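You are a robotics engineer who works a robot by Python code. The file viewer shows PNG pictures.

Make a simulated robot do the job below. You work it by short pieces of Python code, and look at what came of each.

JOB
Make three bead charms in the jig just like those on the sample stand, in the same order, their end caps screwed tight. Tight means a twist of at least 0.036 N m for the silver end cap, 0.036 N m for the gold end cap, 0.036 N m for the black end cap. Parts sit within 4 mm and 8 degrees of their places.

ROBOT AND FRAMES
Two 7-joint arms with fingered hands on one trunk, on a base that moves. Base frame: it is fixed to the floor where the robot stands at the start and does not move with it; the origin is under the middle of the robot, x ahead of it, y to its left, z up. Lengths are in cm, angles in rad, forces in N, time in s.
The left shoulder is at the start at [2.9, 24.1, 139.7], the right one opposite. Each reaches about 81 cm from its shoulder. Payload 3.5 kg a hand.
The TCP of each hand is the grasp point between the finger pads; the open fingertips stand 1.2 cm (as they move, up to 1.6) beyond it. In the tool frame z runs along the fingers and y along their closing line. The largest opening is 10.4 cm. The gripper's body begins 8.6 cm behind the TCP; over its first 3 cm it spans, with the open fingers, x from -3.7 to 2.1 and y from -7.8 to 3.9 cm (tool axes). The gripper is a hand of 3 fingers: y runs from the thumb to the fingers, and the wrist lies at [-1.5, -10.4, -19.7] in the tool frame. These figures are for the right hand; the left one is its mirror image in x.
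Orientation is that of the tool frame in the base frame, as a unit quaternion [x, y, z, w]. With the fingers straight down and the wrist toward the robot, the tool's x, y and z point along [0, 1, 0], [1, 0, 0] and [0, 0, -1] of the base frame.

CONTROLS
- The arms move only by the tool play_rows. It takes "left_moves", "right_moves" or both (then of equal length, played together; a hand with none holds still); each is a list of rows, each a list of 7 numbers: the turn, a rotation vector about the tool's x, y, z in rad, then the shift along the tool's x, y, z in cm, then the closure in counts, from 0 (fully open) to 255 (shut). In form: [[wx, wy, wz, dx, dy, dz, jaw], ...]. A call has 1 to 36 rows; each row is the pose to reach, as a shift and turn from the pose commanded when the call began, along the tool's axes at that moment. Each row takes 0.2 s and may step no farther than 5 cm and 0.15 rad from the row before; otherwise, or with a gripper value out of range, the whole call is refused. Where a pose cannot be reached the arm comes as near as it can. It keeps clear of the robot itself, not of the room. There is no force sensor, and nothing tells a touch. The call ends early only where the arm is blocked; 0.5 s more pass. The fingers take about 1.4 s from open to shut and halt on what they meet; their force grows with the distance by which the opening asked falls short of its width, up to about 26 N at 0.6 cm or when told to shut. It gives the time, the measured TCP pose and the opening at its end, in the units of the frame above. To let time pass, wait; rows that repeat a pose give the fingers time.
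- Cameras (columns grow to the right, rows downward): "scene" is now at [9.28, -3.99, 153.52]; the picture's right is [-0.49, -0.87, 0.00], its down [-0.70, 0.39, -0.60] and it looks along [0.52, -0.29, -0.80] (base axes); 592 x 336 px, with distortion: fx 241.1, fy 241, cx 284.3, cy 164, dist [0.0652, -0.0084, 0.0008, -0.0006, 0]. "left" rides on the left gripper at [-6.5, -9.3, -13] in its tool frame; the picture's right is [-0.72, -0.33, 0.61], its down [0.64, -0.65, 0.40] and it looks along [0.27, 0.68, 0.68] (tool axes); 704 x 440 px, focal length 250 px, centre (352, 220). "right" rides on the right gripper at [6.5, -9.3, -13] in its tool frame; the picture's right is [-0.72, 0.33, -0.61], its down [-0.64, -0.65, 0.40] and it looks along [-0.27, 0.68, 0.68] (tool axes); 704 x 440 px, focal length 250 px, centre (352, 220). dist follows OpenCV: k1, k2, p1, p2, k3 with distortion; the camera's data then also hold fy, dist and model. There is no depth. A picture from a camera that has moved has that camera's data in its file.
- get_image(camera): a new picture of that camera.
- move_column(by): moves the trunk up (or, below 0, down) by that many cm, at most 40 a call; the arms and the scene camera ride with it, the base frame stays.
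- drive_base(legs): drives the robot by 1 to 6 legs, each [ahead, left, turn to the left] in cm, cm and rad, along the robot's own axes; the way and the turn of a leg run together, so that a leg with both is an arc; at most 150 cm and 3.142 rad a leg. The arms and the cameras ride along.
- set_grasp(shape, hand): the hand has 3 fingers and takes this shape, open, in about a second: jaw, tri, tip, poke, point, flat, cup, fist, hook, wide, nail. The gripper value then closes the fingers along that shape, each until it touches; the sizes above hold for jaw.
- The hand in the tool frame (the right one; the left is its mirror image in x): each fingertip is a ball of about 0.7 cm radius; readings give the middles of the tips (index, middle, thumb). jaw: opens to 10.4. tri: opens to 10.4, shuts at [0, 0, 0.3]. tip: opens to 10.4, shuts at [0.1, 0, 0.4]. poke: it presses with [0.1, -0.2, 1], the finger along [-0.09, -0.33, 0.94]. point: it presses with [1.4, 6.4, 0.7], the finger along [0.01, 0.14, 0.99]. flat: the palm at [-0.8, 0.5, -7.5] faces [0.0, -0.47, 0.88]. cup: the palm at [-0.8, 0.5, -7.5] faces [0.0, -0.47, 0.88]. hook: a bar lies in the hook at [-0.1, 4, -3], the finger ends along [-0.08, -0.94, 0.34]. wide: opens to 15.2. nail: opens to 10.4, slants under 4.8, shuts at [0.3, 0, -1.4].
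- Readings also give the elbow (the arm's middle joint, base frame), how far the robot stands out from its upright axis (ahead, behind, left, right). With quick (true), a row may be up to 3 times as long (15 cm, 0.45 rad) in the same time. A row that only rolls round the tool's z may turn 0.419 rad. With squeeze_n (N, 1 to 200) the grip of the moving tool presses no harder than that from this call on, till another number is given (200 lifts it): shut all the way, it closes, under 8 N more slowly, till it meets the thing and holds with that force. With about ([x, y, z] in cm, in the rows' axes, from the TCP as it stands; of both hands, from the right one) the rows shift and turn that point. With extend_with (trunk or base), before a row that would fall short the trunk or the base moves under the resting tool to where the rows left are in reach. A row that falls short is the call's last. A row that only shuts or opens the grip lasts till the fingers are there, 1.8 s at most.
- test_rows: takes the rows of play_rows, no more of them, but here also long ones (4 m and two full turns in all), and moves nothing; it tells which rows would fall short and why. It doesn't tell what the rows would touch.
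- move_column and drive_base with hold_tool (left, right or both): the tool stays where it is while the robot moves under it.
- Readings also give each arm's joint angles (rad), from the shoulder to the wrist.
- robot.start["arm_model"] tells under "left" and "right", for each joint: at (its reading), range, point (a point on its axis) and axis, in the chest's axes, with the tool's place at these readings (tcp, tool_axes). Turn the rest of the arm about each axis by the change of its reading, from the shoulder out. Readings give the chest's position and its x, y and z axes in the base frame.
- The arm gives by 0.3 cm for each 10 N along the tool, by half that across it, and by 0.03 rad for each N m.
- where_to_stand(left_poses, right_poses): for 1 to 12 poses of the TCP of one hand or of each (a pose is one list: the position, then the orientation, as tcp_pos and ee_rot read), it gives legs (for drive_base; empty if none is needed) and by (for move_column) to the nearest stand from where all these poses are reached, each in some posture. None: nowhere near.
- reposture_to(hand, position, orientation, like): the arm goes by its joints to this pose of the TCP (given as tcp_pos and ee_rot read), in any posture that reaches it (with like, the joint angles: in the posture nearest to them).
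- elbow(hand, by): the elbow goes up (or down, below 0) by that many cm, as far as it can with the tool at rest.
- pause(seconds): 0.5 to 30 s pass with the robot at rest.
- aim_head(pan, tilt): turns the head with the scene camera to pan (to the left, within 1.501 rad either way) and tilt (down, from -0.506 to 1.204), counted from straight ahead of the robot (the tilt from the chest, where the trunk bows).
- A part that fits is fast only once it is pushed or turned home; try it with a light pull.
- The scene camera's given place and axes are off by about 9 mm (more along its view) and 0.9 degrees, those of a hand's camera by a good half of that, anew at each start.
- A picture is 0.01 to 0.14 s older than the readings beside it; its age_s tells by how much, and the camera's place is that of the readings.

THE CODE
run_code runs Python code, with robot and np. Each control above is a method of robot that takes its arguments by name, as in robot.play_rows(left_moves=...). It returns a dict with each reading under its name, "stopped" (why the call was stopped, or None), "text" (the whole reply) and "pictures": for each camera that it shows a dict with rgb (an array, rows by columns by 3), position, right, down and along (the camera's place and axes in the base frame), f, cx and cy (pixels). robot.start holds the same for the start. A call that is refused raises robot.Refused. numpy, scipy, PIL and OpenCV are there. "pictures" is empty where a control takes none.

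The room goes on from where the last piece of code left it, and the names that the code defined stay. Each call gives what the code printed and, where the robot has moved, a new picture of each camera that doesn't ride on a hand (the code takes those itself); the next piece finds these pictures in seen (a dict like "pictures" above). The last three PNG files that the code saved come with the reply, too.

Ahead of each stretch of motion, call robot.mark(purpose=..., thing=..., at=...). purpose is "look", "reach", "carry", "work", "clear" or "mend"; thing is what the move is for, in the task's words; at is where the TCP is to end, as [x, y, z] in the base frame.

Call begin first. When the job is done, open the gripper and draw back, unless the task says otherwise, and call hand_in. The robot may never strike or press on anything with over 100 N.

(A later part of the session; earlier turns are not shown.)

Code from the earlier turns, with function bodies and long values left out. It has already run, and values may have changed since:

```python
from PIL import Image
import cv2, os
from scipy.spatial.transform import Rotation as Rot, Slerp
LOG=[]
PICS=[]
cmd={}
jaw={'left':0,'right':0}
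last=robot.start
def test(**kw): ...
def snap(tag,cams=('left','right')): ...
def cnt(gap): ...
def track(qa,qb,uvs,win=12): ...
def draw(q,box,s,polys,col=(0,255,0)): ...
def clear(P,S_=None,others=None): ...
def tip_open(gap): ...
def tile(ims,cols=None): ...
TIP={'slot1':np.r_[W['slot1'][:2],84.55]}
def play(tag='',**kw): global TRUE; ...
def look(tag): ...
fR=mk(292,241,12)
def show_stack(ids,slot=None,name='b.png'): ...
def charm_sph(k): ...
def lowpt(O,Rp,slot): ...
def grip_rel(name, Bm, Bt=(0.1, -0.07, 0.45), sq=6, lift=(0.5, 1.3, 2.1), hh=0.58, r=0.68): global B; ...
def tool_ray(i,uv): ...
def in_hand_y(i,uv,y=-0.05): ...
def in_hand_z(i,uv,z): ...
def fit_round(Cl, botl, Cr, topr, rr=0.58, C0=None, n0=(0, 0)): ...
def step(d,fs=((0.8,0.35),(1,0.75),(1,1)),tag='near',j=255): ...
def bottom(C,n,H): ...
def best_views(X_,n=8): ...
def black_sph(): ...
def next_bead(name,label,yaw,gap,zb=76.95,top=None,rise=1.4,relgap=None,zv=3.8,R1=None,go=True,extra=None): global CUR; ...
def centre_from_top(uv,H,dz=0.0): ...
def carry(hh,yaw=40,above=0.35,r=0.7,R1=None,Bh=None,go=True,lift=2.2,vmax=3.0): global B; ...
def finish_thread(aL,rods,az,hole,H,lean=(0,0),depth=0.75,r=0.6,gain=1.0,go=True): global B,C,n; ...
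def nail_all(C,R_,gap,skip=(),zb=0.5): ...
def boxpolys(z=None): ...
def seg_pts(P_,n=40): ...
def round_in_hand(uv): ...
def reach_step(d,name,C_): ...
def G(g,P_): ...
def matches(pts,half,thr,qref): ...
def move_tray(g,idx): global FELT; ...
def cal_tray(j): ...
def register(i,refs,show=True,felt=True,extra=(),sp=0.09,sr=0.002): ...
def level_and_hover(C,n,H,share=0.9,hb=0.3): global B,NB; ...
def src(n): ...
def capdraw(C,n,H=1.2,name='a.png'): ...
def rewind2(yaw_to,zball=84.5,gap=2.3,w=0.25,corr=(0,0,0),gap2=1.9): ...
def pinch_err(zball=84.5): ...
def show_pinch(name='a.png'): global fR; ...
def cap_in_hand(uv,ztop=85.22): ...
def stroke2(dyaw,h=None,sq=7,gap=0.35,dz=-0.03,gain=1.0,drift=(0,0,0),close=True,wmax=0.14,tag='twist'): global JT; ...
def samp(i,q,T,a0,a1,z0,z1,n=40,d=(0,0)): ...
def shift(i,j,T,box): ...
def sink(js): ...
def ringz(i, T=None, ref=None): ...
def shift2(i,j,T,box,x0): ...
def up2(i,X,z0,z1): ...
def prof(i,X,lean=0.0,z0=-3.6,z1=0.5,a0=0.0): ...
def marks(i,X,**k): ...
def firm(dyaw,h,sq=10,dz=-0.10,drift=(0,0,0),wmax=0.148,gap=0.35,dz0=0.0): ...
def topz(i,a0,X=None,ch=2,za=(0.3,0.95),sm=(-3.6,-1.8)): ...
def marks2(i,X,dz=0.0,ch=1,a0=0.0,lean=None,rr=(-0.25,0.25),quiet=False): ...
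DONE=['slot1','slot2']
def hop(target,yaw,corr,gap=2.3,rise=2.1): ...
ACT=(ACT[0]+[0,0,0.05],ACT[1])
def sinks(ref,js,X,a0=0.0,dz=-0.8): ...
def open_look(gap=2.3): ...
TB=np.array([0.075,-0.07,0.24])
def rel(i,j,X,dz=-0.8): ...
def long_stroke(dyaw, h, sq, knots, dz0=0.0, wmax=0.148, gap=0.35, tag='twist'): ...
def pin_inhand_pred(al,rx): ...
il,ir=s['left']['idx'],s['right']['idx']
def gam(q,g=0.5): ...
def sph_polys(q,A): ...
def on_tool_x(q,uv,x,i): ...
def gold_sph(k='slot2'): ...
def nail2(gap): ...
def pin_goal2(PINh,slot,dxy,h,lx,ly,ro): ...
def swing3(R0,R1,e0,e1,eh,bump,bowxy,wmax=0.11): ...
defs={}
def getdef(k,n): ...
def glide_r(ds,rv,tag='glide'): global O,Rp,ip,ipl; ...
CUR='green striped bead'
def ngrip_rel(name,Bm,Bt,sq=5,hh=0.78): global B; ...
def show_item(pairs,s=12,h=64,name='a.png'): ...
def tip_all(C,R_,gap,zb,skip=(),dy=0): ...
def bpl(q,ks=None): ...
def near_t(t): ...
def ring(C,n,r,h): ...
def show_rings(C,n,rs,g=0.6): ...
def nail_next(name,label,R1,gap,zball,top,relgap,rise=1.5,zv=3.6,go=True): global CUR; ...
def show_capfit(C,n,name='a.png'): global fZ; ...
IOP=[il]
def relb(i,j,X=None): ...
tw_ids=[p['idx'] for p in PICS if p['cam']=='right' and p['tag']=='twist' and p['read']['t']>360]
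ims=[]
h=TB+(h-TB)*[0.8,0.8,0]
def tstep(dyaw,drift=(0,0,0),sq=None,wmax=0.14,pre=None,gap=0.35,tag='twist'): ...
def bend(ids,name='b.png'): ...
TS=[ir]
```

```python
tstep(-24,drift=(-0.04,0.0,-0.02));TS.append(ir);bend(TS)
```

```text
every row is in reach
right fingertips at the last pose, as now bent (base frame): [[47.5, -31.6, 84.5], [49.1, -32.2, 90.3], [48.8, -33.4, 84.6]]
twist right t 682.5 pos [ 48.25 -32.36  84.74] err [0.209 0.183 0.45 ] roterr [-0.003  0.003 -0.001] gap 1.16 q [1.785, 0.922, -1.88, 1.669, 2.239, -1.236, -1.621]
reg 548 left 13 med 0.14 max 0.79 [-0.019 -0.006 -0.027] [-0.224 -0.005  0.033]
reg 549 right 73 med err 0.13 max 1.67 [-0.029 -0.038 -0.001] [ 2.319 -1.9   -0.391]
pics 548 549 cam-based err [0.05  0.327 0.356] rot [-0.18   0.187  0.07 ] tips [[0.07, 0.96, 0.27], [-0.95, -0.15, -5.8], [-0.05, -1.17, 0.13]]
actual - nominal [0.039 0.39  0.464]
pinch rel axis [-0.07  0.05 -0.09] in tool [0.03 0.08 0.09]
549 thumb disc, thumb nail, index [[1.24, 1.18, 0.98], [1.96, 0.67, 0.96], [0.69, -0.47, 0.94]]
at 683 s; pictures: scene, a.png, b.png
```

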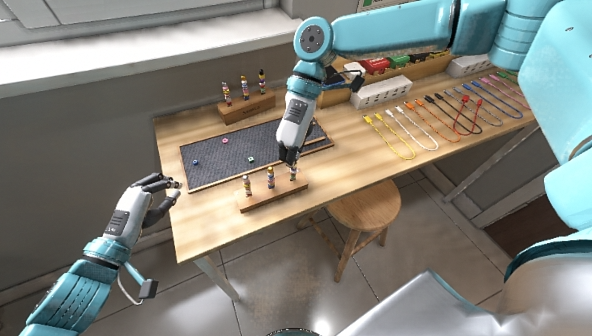

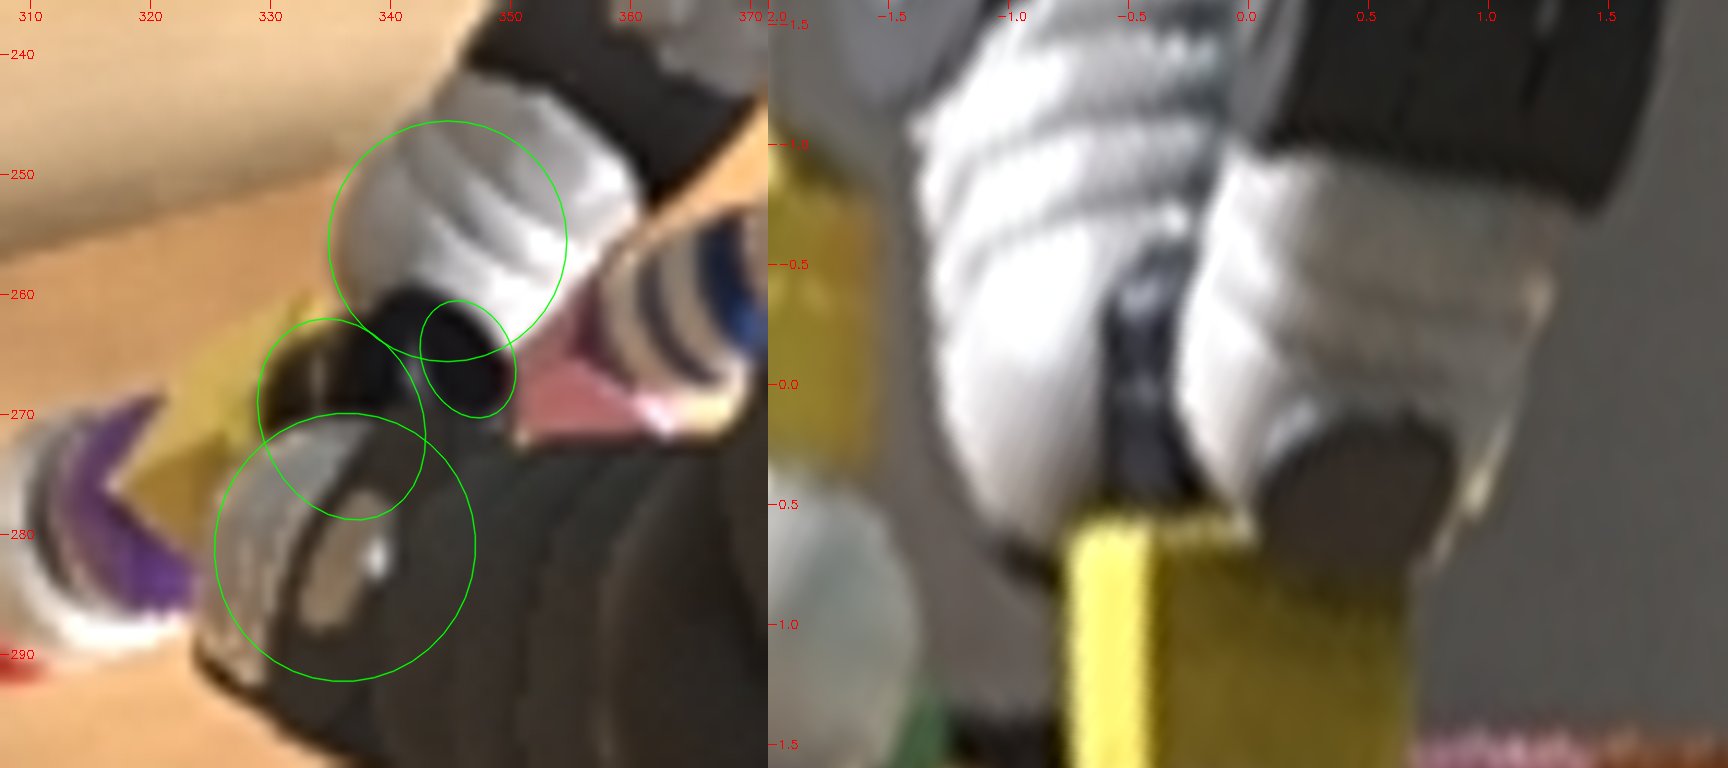

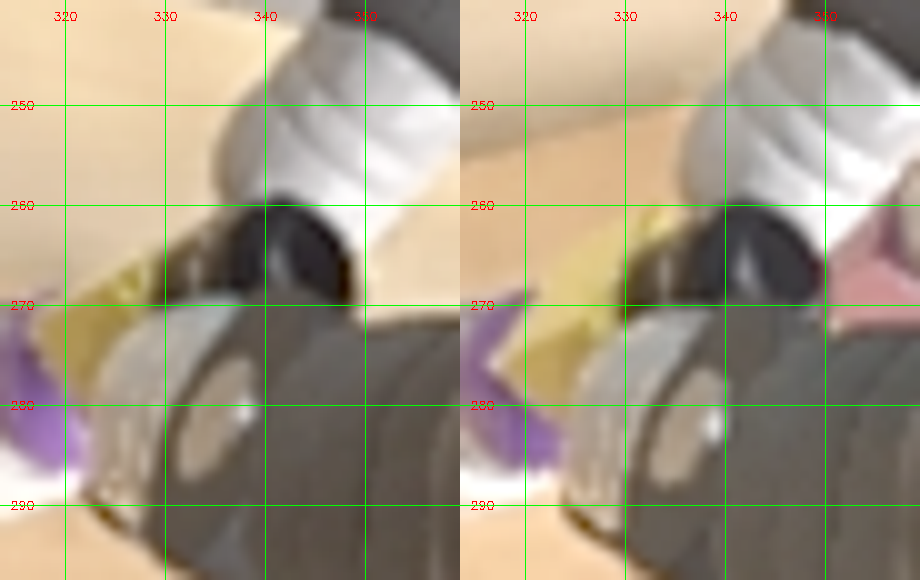

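```python
tstep(-20,drift=(-0.05,-0.03,0.02));TS.append(ir);bend(TS)
```

```text
every row is in reach
right fingertips at the last pose, as now bent (base frame): [[47.8, -31.5, 84.5], [49.1, -32.5, 90.6], [48.5, -33.6, 84.6]]
twist right t 683.5 pos [ 48.23 -32.4   84.81] err [0.188 0.172 0.515] roterr [ 0.003 -0.004 -0.007] gap 1.14 q [1.817, 1.047, -1.918, 1.812, 2.187, -1.002, -1.323]
reg 550 left 14 med 0.13 max 1.07 [ 0.    -0.003 -0.008] [-0.046  0.194 -0.338]
reg 551 right 91 med err 0.12 max 1.41 [-0.046 -0.019  0.004] [-0.751  0.833  1.457]
pics 550 551 cam-based err [0.034 0.36  0.413] rot [ 0.214 -0.321 -0.329] tips [[0.07, 0.96, 0.27], [-0.95, -0.15, -5.8], [-0.05, -1.17, 0.13]]
actual - nominal [0.042 0.438 0.505]
pinch rel axis [-0.12  0.07 -0.03] in tool [0.1  0.09 0.03]
549 thumb disc, thumb nail, index [[1.24, 1.18, 0.98], [1.96, 0.67, 0.96], [0.69, -0.47, 0.94]]
551 thumb disc, thumb nail, index [[0.67, 1.25, 0.95], [1.81, 1.0, 0.94], [2.55, 2.15, 0.72]]
at 684 s; pictures: scene, a.png, b.png
```

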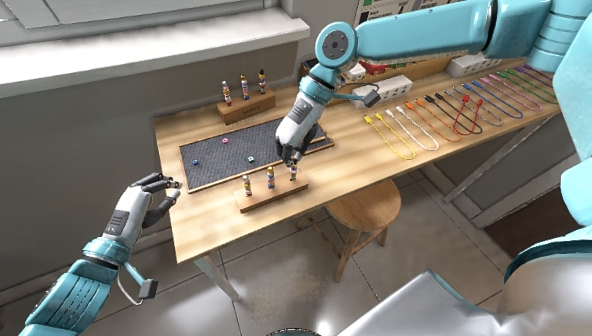

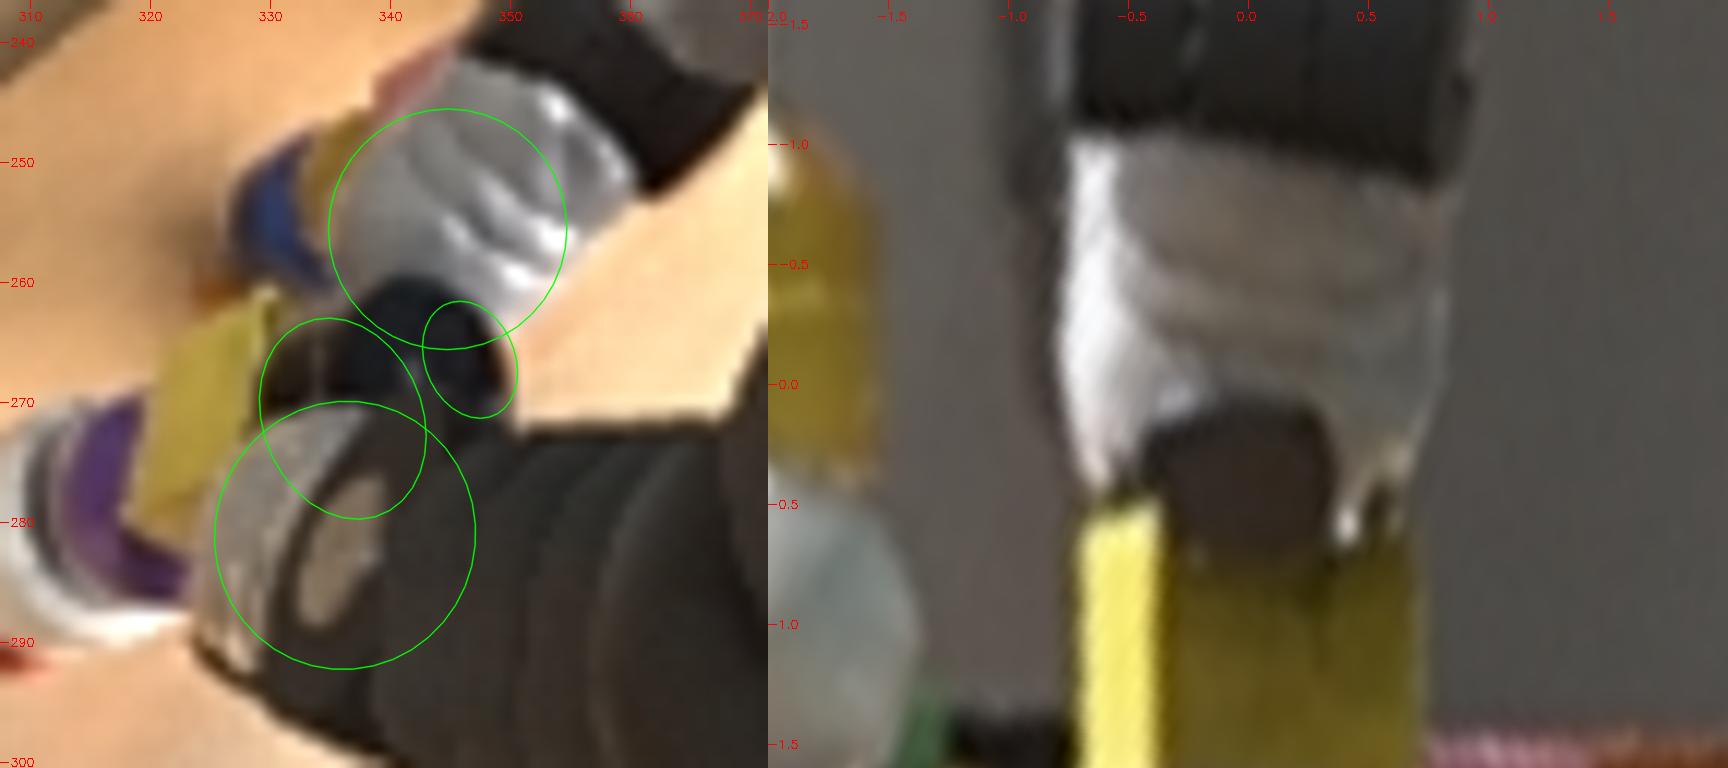

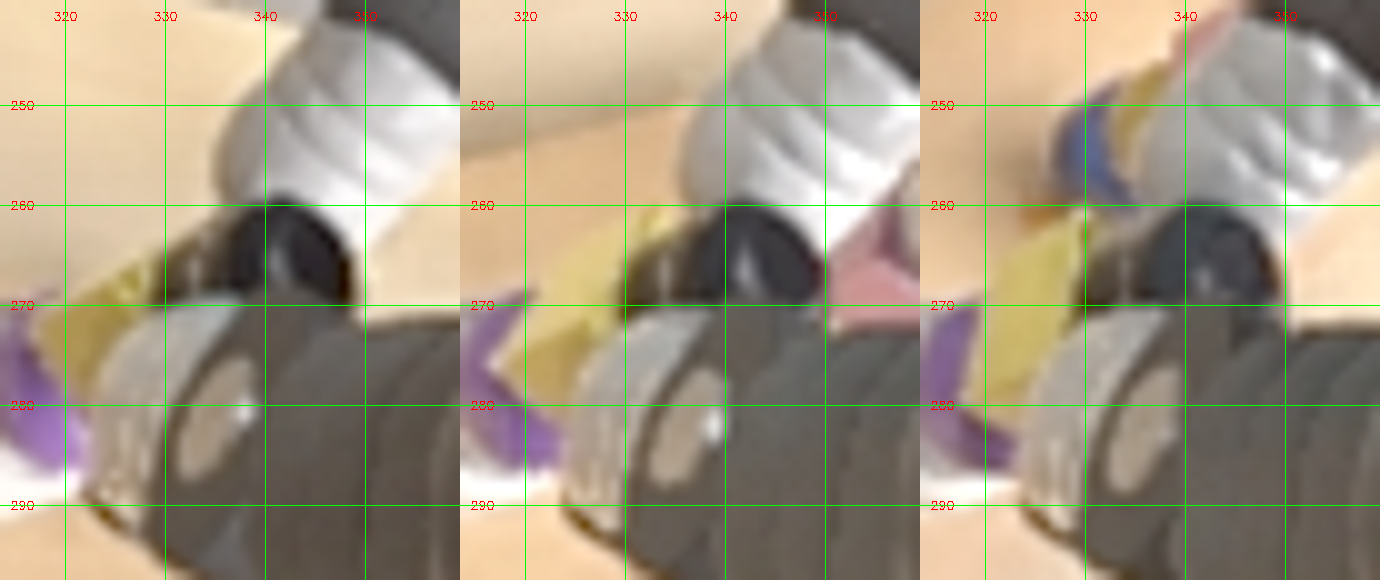

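```python
r=robot.pause(seconds=2.0);s=snap('hold');i2=s['right']['idx'];print(last['t'],last['right_finger_gap'],last['right_fingertips']);bend([TS[0],TS[2],i2]);print(track(PICS[TS[2]],PICS[i2],np.array([[333.,280.],[324,287],[346,250],[340,263]]),6).round(2))
for k in range(73,108):
    t=LOG[k];r=t[1];Rm=t[2]['right'][1];print(k,t[0],round(r['t'],1),np.round(r['right_tcp_pos'],1),'yaw %.0f'%np.degrees(np.arctan2(Rm[1,1],Rm[0,1])),r['right_shape'],r['right_finger_gap'],r['right_fingertips'])
```

```text
683.5 1.14 [[0.07, 0.96, 0.27], [-0.95, -0.15, -5.8], [-0.05, -1.17, 0.13]]
551 thumb disc, thumb nail, index [[0.67, 1.25, 0.95], [1.81, 1.0, 0.94], [2.55, 2.15, 0.72]]
553 thumb disc, thumb nail, index [[-0.07, -0.3, 0.96], [0.52, 0.64, 0.93], [2.9, 2.41, 0.74]]
[[-0.91 -1.16  0.98]
 [-1.27 -0.33  0.99]
 [ 0.01  0.06  0.97]
 [-0.37 -0.45  0.98]]
73 reach 130.7 [ 60.4 -13.   77.4] yaw 43 tip 1.47 [[0.06, 1.61, 0.36], [-0.93, -0.4, -4.69], [0.03, -1.63, 0.31]]
74 grip 132.2 [ 60.4 -12.8  76.7] yaw 43 tip 0.38 [[0.09, 1.09, 0.53], [-0.89, -0.47, -4.85], [-0.06, -1.13, 0.21]]
75 lift 133.2 [ 60.4 -12.8  78.7] yaw 43 tip 0.37 [[0.13, 0.97, 0.34], [-0.9, -0.3, -5.48], [0.05, -1.14, 0.38]]
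76 carry 135.5 [ 49.3 -21.5  86.1] yaw 85 tip 0.46 [[0.11, 1.07, 0.6], [-0.9, -0.3, -5.48], [0.15, -1.16, 0.3]]
77 thread 136.7 [ 49.6 -21.5  85.5] yaw 85 tip 0.46 [[0.11, 1.07, 0.6], [-0.91, -0.31, -5.32], [0.15, -1.16, 0.3]]
78 seatcap 137.5 [ 49.6 -21.5  85.3] yaw 85 tip 0.39 [[0.11, 1.07, 0.6], [-0.91, -0.39, -5.28], [0.02, -1.14, 0.34]]
79 twist 140.1 [ 49.3 -22.   85.2] yaw 5 tip 0.41 [[0.11, 1.07, 0.6], [-0.91, -0.39, -5.28], [0.03, -1.17, 0.4]]
80 rewind 144.3 [ 49.  -21.4  84.9] yaw 148 tip 2.09 [[0.13, 1.46, 0.3], [-0.91, -0.36, -4.86], [-0.06, -1.49, 0.14]]
81 twist 149.7 [ 49.4 -21.8  84.9] yaw 8 tip 0.66 [[0.23, 1.05, 0.39], [-0.89, -0.13, -5.91], [0.07, -1.03, 0.27]]
82 rewind 153.7 [ 49.  -21.4  85.1] yaw 148 tip 1.9 [[-0.02, 1.72, 0.33], [-0.79, -0.38, -4.68], [0.0, -1.81, 0.28]]
83 twist 158.9 [ 49.3 -21.8  84.9] yaw 8 tip 0.77 [[0.06, 0.97, 0.36], [-0.84, -0.24, -5.82], [0.13, -1.17, 0.2]]
84 pull 159.7 [ 49.3 -21.6  85.2] yaw 8 tip 0.76 [[0.06, 0.97, 0.36], [-0.84, -0.24, -5.82], [-0.02, -1.17, 0.25]]
85 setdown 160.3 [ 49.3 -21.5  85. ] yaw 8 tip 0.76 [[0.06, 0.97, 0.36], [-0.84, -0.24, -5.82], [-0.02, -1.17, 0.25]]
86 rewind 164.4 [ 49.2 -21.5  84.9] yaw 150 tip 1.8 [[0.1, 1.79, 0.45], [-0.98, -0.39, -4.71], [-0.03, -1.87, 0.31]]
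87 twist 169.9 [ 49.4 -21.6  84.9] yaw 7 tip 0.0 [[0.27, -0.38, 0.15], [-0.83, -0.21, -5.88], [-0.66, 0.47, -0.2]]
88 backoff 171.9 [ 49.3 -20.3  86.9] yaw 7 tip 2.3 [[-0.01, 1.98, 0.43], [-0.89, -0.35, -4.7], [0.01, -2.0, 0.3]]
89 side 174.9 [ 49.3 -22.1  84.5] yaw 28 tip 2.3 [[-0.01, 1.98, 0.43], [-0.89, -0.35, -4.7], [0.01, -2.0, 0.3]]
90 sidegrip 176.6 [ 49.3 -22.   84.4] yaw 28 tip 0.62 [[0.07, 0.69, 0.46], [-0.85, -0.31, -5.21], [-0.01, -1.08, 0.18]]
91 sidegrip 179.6 [ 49.  -21.5  84.5] yaw 28 tip 0.78 [[0.18, 0.47, 0.34], [-0.96, -0.33, -5.06], [0.02, -0.82, 0.21]]
92 up 184.9 [ 49.2 -21.5  87.9] yaw 125 tip 2.37 [[-0.02, 2.08, 0.42], [-0.91, -0.3, -4.63], [0.05, -2.08, 0.32]]
93 tri 185.8 [ 49.2 -21.4  88. ] yaw 125 tri 9.36 [[0.82, 5.72, 0.25], [-1.06, 5.49, 0.41], [0.02, -5.83, 0.14]]
94 reach 187.8 [ 49.4 -21.5  84.9] yaw 125 tri 2.7 [[0.86, 2.1, 0.43], [-0.86, 2.01, 0.39], [-0.03, -2.09, 0.25]]
95 grip 189.3 [ 49.4 -21.4  84.7] yaw 125 tri 0.31 [[0.97, 0.73, 0.44], [-0.91, 0.99, 0.35], [0.14, -0.96, 0.36]]
96 twist 191.6 [ 49.2 -21.8  84.5] yaw 80 tri 0.0 [[0.79, 0.29, 0.33], [-0.88, 0.11, 0.11], [0.13, 0.12, 0.08]]
97 ease 192.7 [ 49.1 -22.2  84.6] yaw 80 tri 0.47 [[0.8, 0.88, 0.39], [-0.85, 0.86, 0.3], [0.04, -1.07, 0.26]]
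98 free 194.3 [ 49.2 -21.4  86.8] yaw 80 tri 2.79 [[0.89, 2.11, 0.39], [-0.87, 2.12, 0.36], [0.03, -2.24, 0.24]]
99 tip 195.2 [ 49.2 -21.4  86.9] yaw 80 tip 9.83 [[0.14, 5.8, 0.36], [-0.92, -0.36, -4.49], [-0.04, -5.8, 0.19]]
100 reach 199.1 [ 51.3 -14.2  77. ] yaw -23 tip 1.76 [[-0.04, 1.64, 0.38], [-0.92, -0.41, -4.71], [0.01, -1.8, 0.34]]
101 grip 201.0 [ 51.2 -14.3  76.4] yaw -23 tip 0.34 [[0.15, 0.98, 0.47], [-0.94, -0.3, -5.2], [0.02, -1.17, 0.26]]
102 lift 202.6 [ 51.2 -14.3  77.9] yaw -23 tip 0.33 [[0.15, 0.98, 0.47], [-0.88, -0.21, -5.87], [0.03, -1.08, 0.23]]
103 reach 204.7 [ 50.5 -15.3  76.5] yaw -20 tip 2.12 [[-0.02, 1.8, 0.42], [-0.9, -0.39, -4.7], [-0.04, -1.97, 0.25]]
104 lift 207.2 [ 50.8 -14.8  79.3] yaw -20 tip 0.79 [[0.18, 0.99, 0.43], [-0.76, -0.34, -5.65], [0.02, -1.42, 0.38]]
105 swing 213.6 [ 49.  -21.8  85.6] yaw -50 tip 0.6 [[0.11, 0.74, 0.4], [-0.93, -0.35, -5.35], [0.07, -1.14, 0.22]]
106 nail 214.9 [ 49.  -21.8  85.6] yaw -50 nail 9.54 [[0.01, 5.61, 0.37], [-0.78, -0.33, -4.75], [-0.01, -5.73, 0.2]]
107 reach 221.9 [ 52.6 -18.6  77.1] yaw 126 nail 2.09 [[0.29, 1.79, -1.42], [-0.9, -0.42, -4.75], [0.19, -1.8, -1.44]]
at 686 s; pictures: scene, b.png
```

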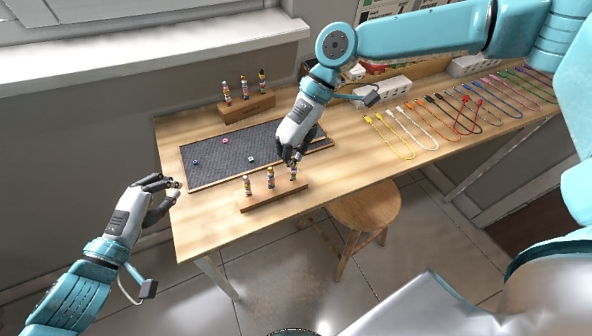

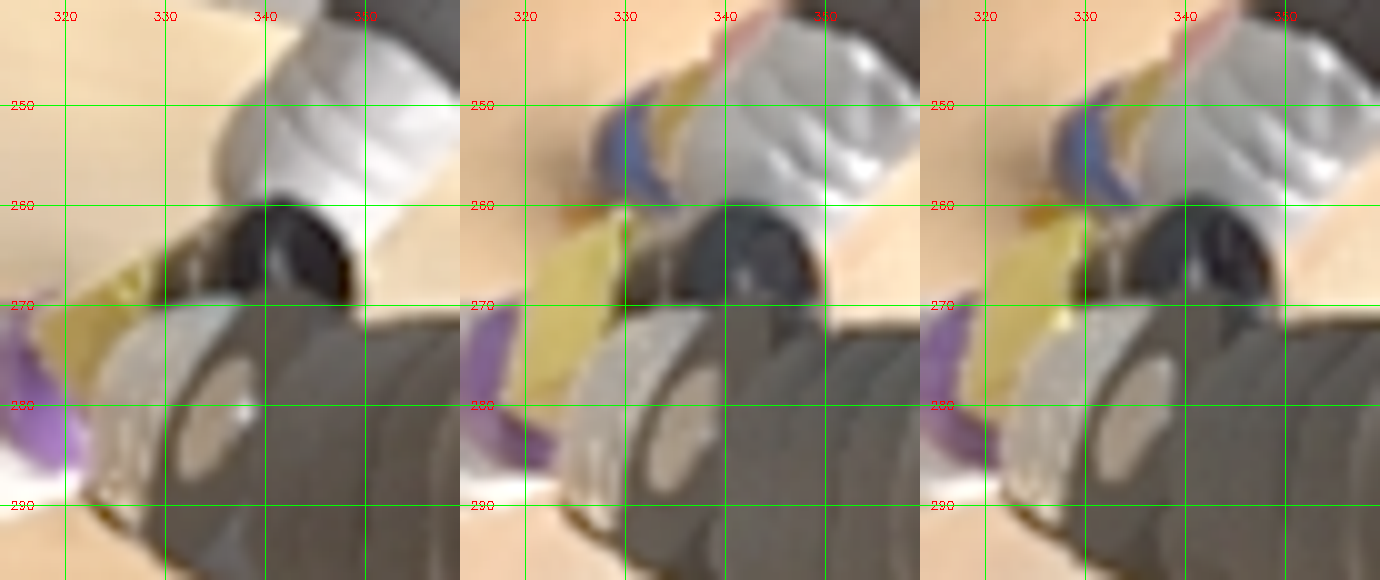

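```python
rewind2(147,zball=84.52,corr=(0.05,-0.08,0),gap2=2.3);show_pinch();IOP.append(il);relb(544,il);relb(534,il)
```

```text
every row is in reach
right fingertips at the last pose, as now bent (base frame): [[47.3, -32.1, 84.5], [48.9, -32.0, 90.6], [49.2, -33.2, 84.6]]
rewind right t 688.0 pos [ 48.34 -32.5   84.81] err [0.207 0.198 0.453] roterr [0.007 0.007 0.002] gap 2.43 q [1.778, 0.785, -1.878, 1.546, 2.229, -1.47, -1.95]
reg 554 left 14 med 0.12 max 1.3 [ 0.017  0.004 -0.008] [-0.169  0.167 -0.8  ]
reg 555 right 75 med err 0.69 max 2.64 [-0.044 -0.054 -0.039] [ 1.409 -4.51  -4.963]
pics 554 555 cam-based err [-0.022  0.244  0.45 ] rot [0.22  0.203 0.503] tips [[-0.11, 1.74, 0.43], [-0.89, -0.4, -4.74], [-0.01, -1.92, 0.3]]
actual - nominal [-0.013  0.331  0.551]
pinch rel axis [-0.01 -0.19  0.04] in tool [ 0.16 -0.1  -0.05]
544 554 cap [-0.265  0.002] disc [-0.137  0.009] cube [-0.203 -0.007] sank -0.0
534 554 cap [-0.008 -0.008] disc [-0.017 -0.006] cube [-0.045 -0.013] sank -0.002
at 688 s; pictures: scene, a.png
```

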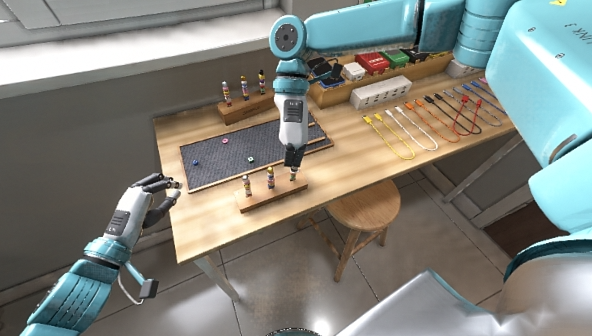

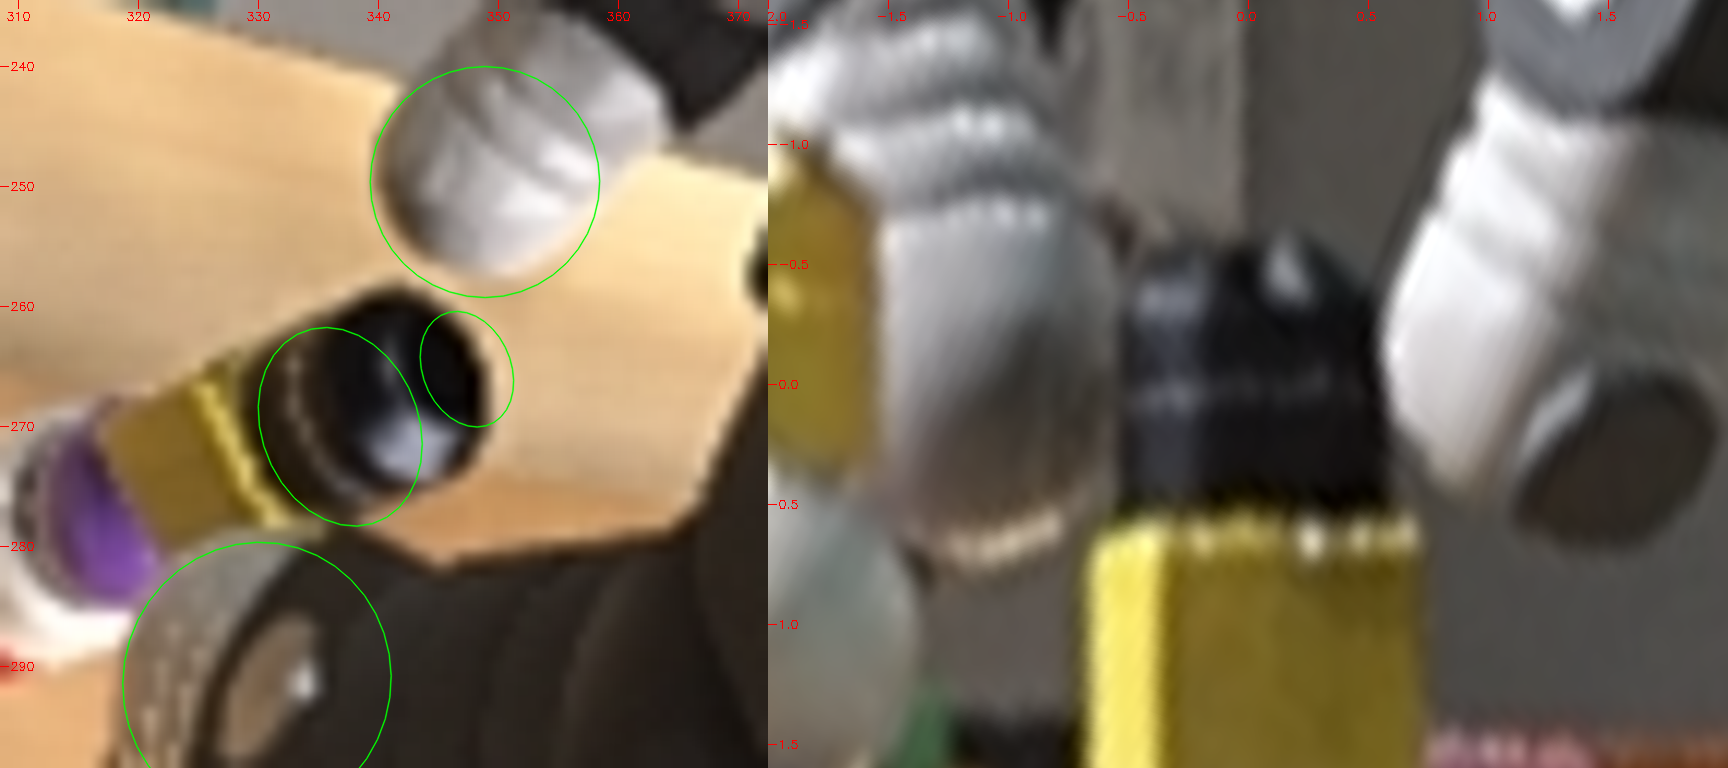

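```python
def flick(h,sq=15,dz0=0.0,rolls=(0.22,0.58,0.75),gap=0.3,gain=0.8):
    p0,R0=cmd['right'];j=cnt(gap);p1=p0+R0@((h-TB)*[gain,gain,0])+[0,0,dz0]
    P=([(p1,R0,jaw['right'])] if np.linalg.norm(p1-p0)>0.05 else [])+[(p1,R0,j)]+[(p1,R0@Rot.from_euler('z',a).as_matrix(),j) for a in rolls]
    r_=test(right=P);assert r_['text'].startswith('every');t0=last['t']
    robot.mark(purpose='work',thing=CUR,at=[float(v) for v in p1]);play('twist',right=P,squeeze_n=sq);look('twist');pinch_err();show_pinch()
h=cap_in_hand(fR(448,368),85.12);flick(h,dz0=-0.06);bend([TS[0],TS[2],ir])
```

```text
cap rel TIP [-0.03 -0.06] in hand [-0.02  0.02  0.24] want [ 0.075 -0.07   0.24 ]
every row is in reach
right fingertips at the last pose, as now bent (base frame): [[47.8, -30.7, 84.4], [49.2, -32.7, 89.5], [48.7, -34.3, 84.5]]
twist right t 690.4 pos [ 48.08 -32.44  84.81] err [-0.023  0.176  0.503] roterr [ 0.003  0.001 -0.005] gap 0.97 q [1.84, 1.04, -1.941, 1.805, 2.213, -1.012, -1.354]
reg 556 left 11 med 0.11 max 1.01 [-0.011  0.029 -0.013] [-0.573  0.327 -0.734]
reg 557 right 93 med err 0.12 max 1.62 [-0.159 -0.041 -0.045] [-0.794 -1.063  1.159]
pics 556 557 cam-based err [-0.086  0.374  0.411] rot [ 0.049  0.111 -0.245] tips [[0.14, 0.91, 0.3], [-0.91, -0.26, -5.81], [-0.08, -1.15, 0.15]]
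actual - nominal [-0.088  0.44   0.521]
pinch rel axis [-0.17  0.04 -0.02] in tool [0.16 0.08 0.02]
551 thumb disc, thumb nail, index [[0.67, 1.25, 0.95], [1.81, 1.0, 0.94], [2.55, 2.15, 0.72]]
557 thumb disc, thumb nail, index [[1.86, -0.45, 0.94], [2.67, 0.62, 0.93], [0.76, 0.36, 0.78]]
at 691 s; pictures: scene, a.png, b.png
```

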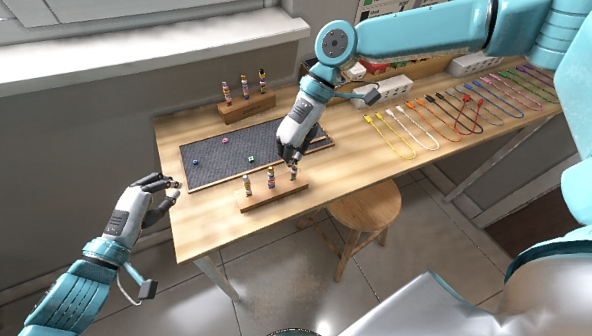

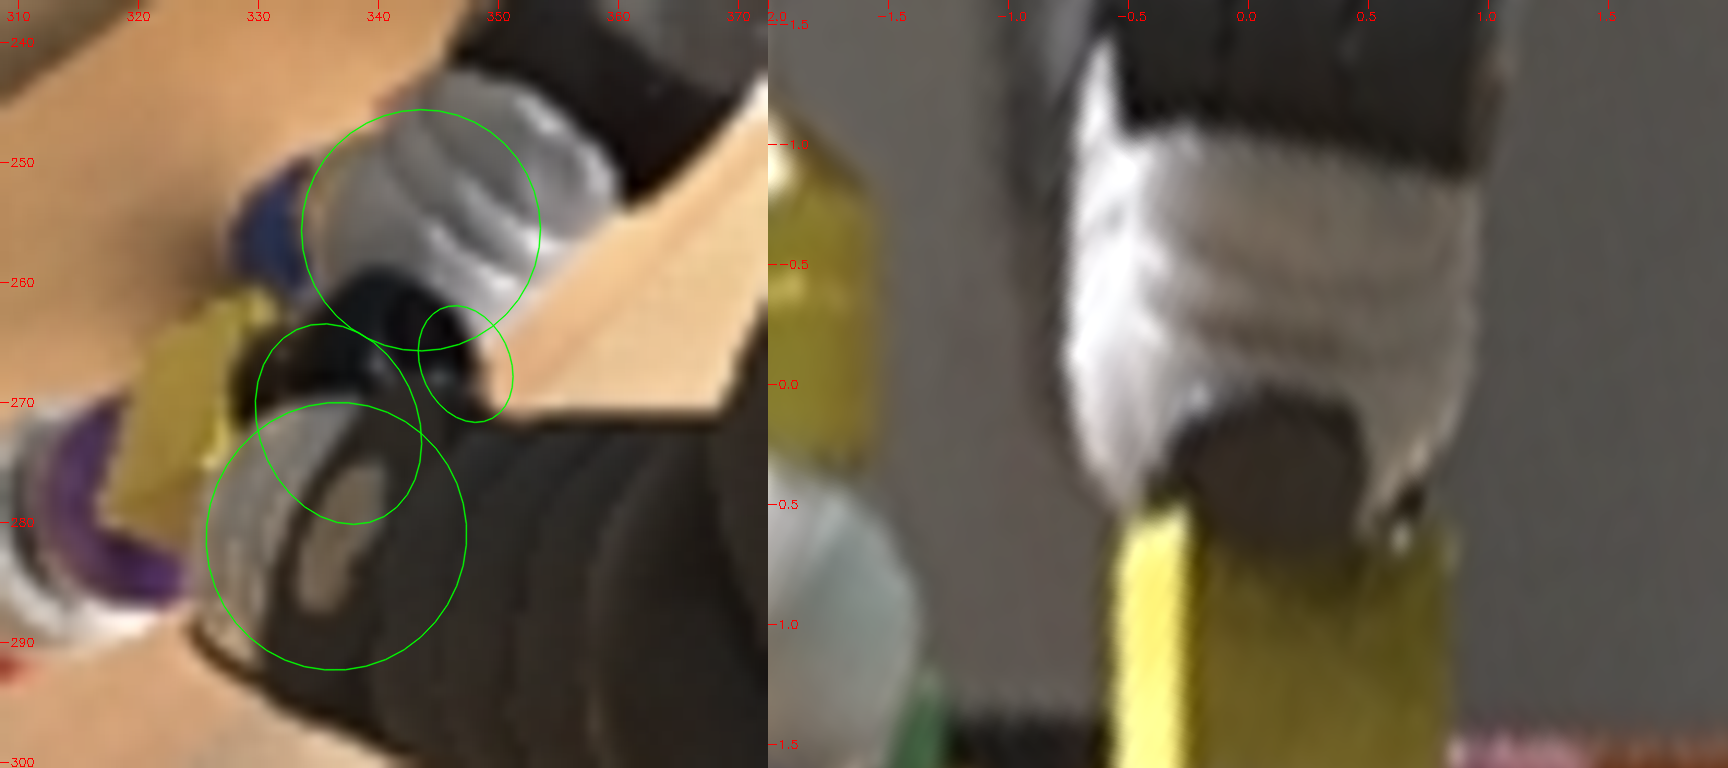

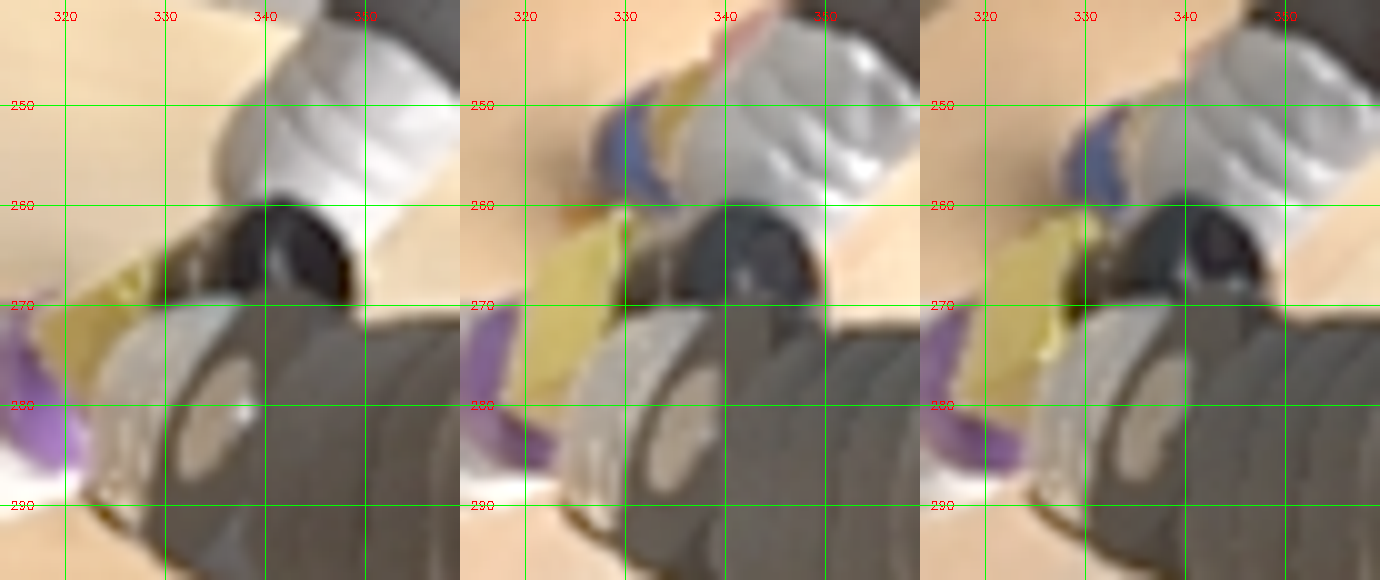

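```python
iB=il
p0,R0=cmd['right']
robot.mark(purpose='clear',thing=CUR,at=[float(v) for v in p0])
play('release',right=[(p0,R0,cnt(2.3))]);look('open');show_pinch()
DONE.append('slot3')
show_stack([iB,il])
print(ACT[0],il,ir)
```

```text
release right t 692.1 pos [ 48.09 -32.44  84.84] err [0.002 0.154 0.539] roterr [ 0.    -0.001  0.001] gap 2.45 q [1.84, 1.04, -1.941, 1.803, 2.213, -1.014, -1.356]
reg 558 left 13 med 0.08 max 0.43 [-0.001 -0.012 -0.019] [-0.343 -0.048  0.134]
reg 559 right 93 med err 0.11 max 1.54 [-0.157 -0.046 -0.06 ] [-0.415 -0.812  0.833]
pics 558 559 cam-based err [-0.075  0.332  0.436] rot [ 0.014 -0.053  0.062] tips [[-0.03, 1.91, 0.42], [-0.86, -0.39, -4.95], [-0.01, -1.89, 0.18]]
actual - nominal [-0.092  0.42   0.541]
[ 48.014 -32.262  84.738] 558 559
at 692 s; pictures: scene, a.png, b.png
```

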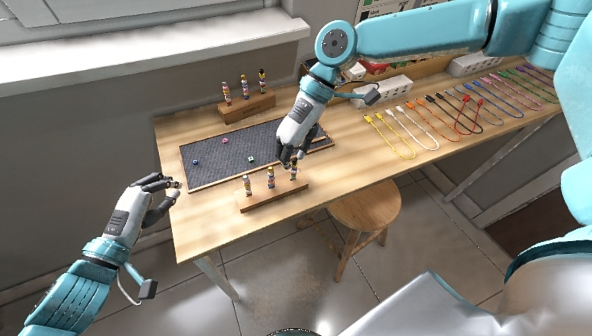

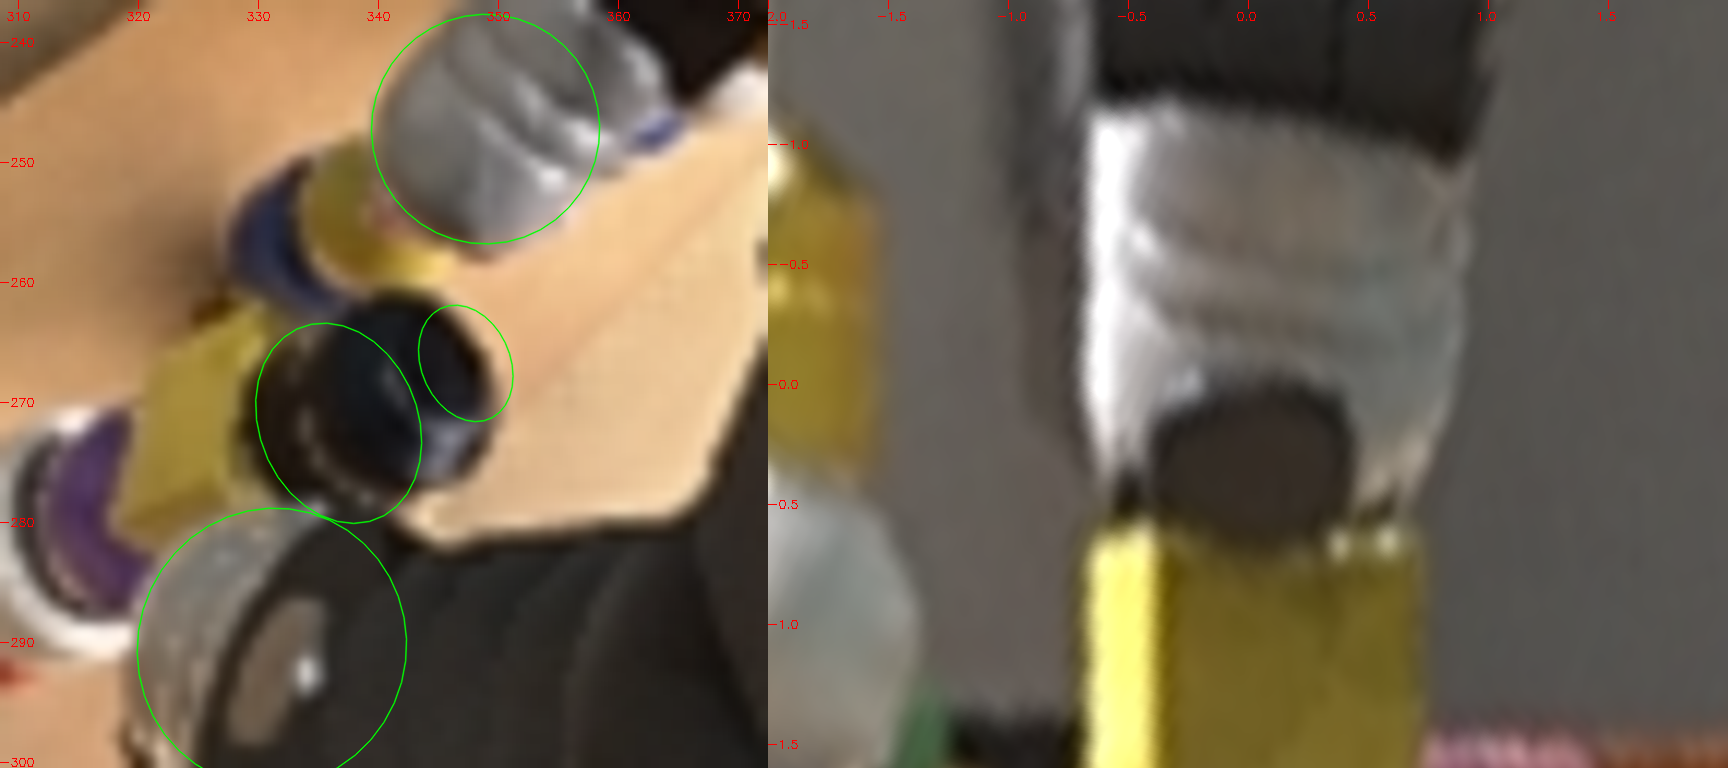

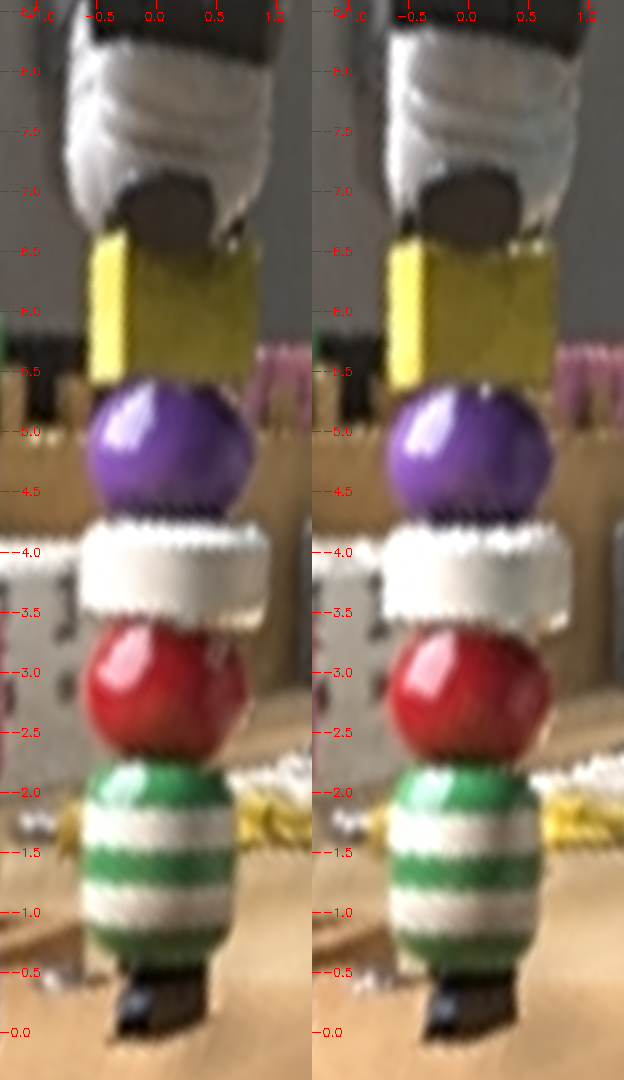

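```python
SLOT='slot2';CUR='gold end cap'
P=hop(np.r_[TIP[SLOT][:2],84.42],145,np.array([0.08,-0.05,0]))
r_=test(right=P)
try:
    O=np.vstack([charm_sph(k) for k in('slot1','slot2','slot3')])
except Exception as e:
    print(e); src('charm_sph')
print(clear(P,S_=tip_open(2.4),others=O))
for p,R,j in P: print(p.round(2), round(j))
```

```text
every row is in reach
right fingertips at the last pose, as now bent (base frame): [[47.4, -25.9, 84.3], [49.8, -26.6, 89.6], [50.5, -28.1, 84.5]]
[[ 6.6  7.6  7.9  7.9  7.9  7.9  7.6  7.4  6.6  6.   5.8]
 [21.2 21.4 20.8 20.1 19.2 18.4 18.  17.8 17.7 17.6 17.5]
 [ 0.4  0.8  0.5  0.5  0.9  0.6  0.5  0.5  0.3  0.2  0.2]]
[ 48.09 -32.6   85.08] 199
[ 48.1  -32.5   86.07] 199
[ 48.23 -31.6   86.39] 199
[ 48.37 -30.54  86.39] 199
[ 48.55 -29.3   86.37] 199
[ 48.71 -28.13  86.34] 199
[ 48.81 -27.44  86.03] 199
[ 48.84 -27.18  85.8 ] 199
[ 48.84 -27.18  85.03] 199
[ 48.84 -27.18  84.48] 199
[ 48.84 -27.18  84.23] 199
at 692 s; pictures: scene
```

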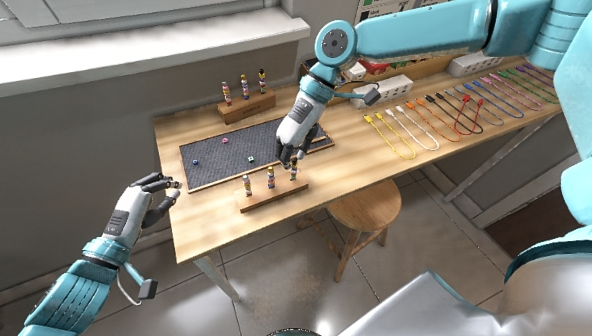

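```python
robot.mark(purpose='reach',thing=CUR,at=[float(v) for v in P[-1][0]])
play('hop',right=P);look('hop');pinch_err(84.42);show_pinch()
iG0=il;iGr0=ir
show_stack([il])
```

```text
hop right t 694.6 pos [ 48.98 -27.01  84.76] err [0.135 0.175 0.532] roterr [-0.006  0.003 -0.002] gap 2.46 q [1.777, 0.651, -1.869, 1.522, 2.246, -1.398, -1.815]
reg 560 left 13 med 0.09 max 0.73 [-0.027 -0.001 -0.035] [-0.383 -0.057  0.383]
reg 561 right 56 med err 0.76 max 2.33 [-0.015 -0.032  0.05 ] [ 0.513 -0.378  0.705]
pics 560 561 cam-based err [0.066 0.327 0.39 ] rot [-0.314  0.149 -0.182] tips [[-0.03, 1.91, 0.42], [-0.99, -0.41, -4.69], [-0.01, -1.89, 0.18]]
actual - nominal [0.048 0.411 0.498]
pinch rel axis [ 0.22 -0.06 -0.04] in tool [-0.08 -0.21  0.04]
at 695 s; pictures: scene, a.png, b.png
```

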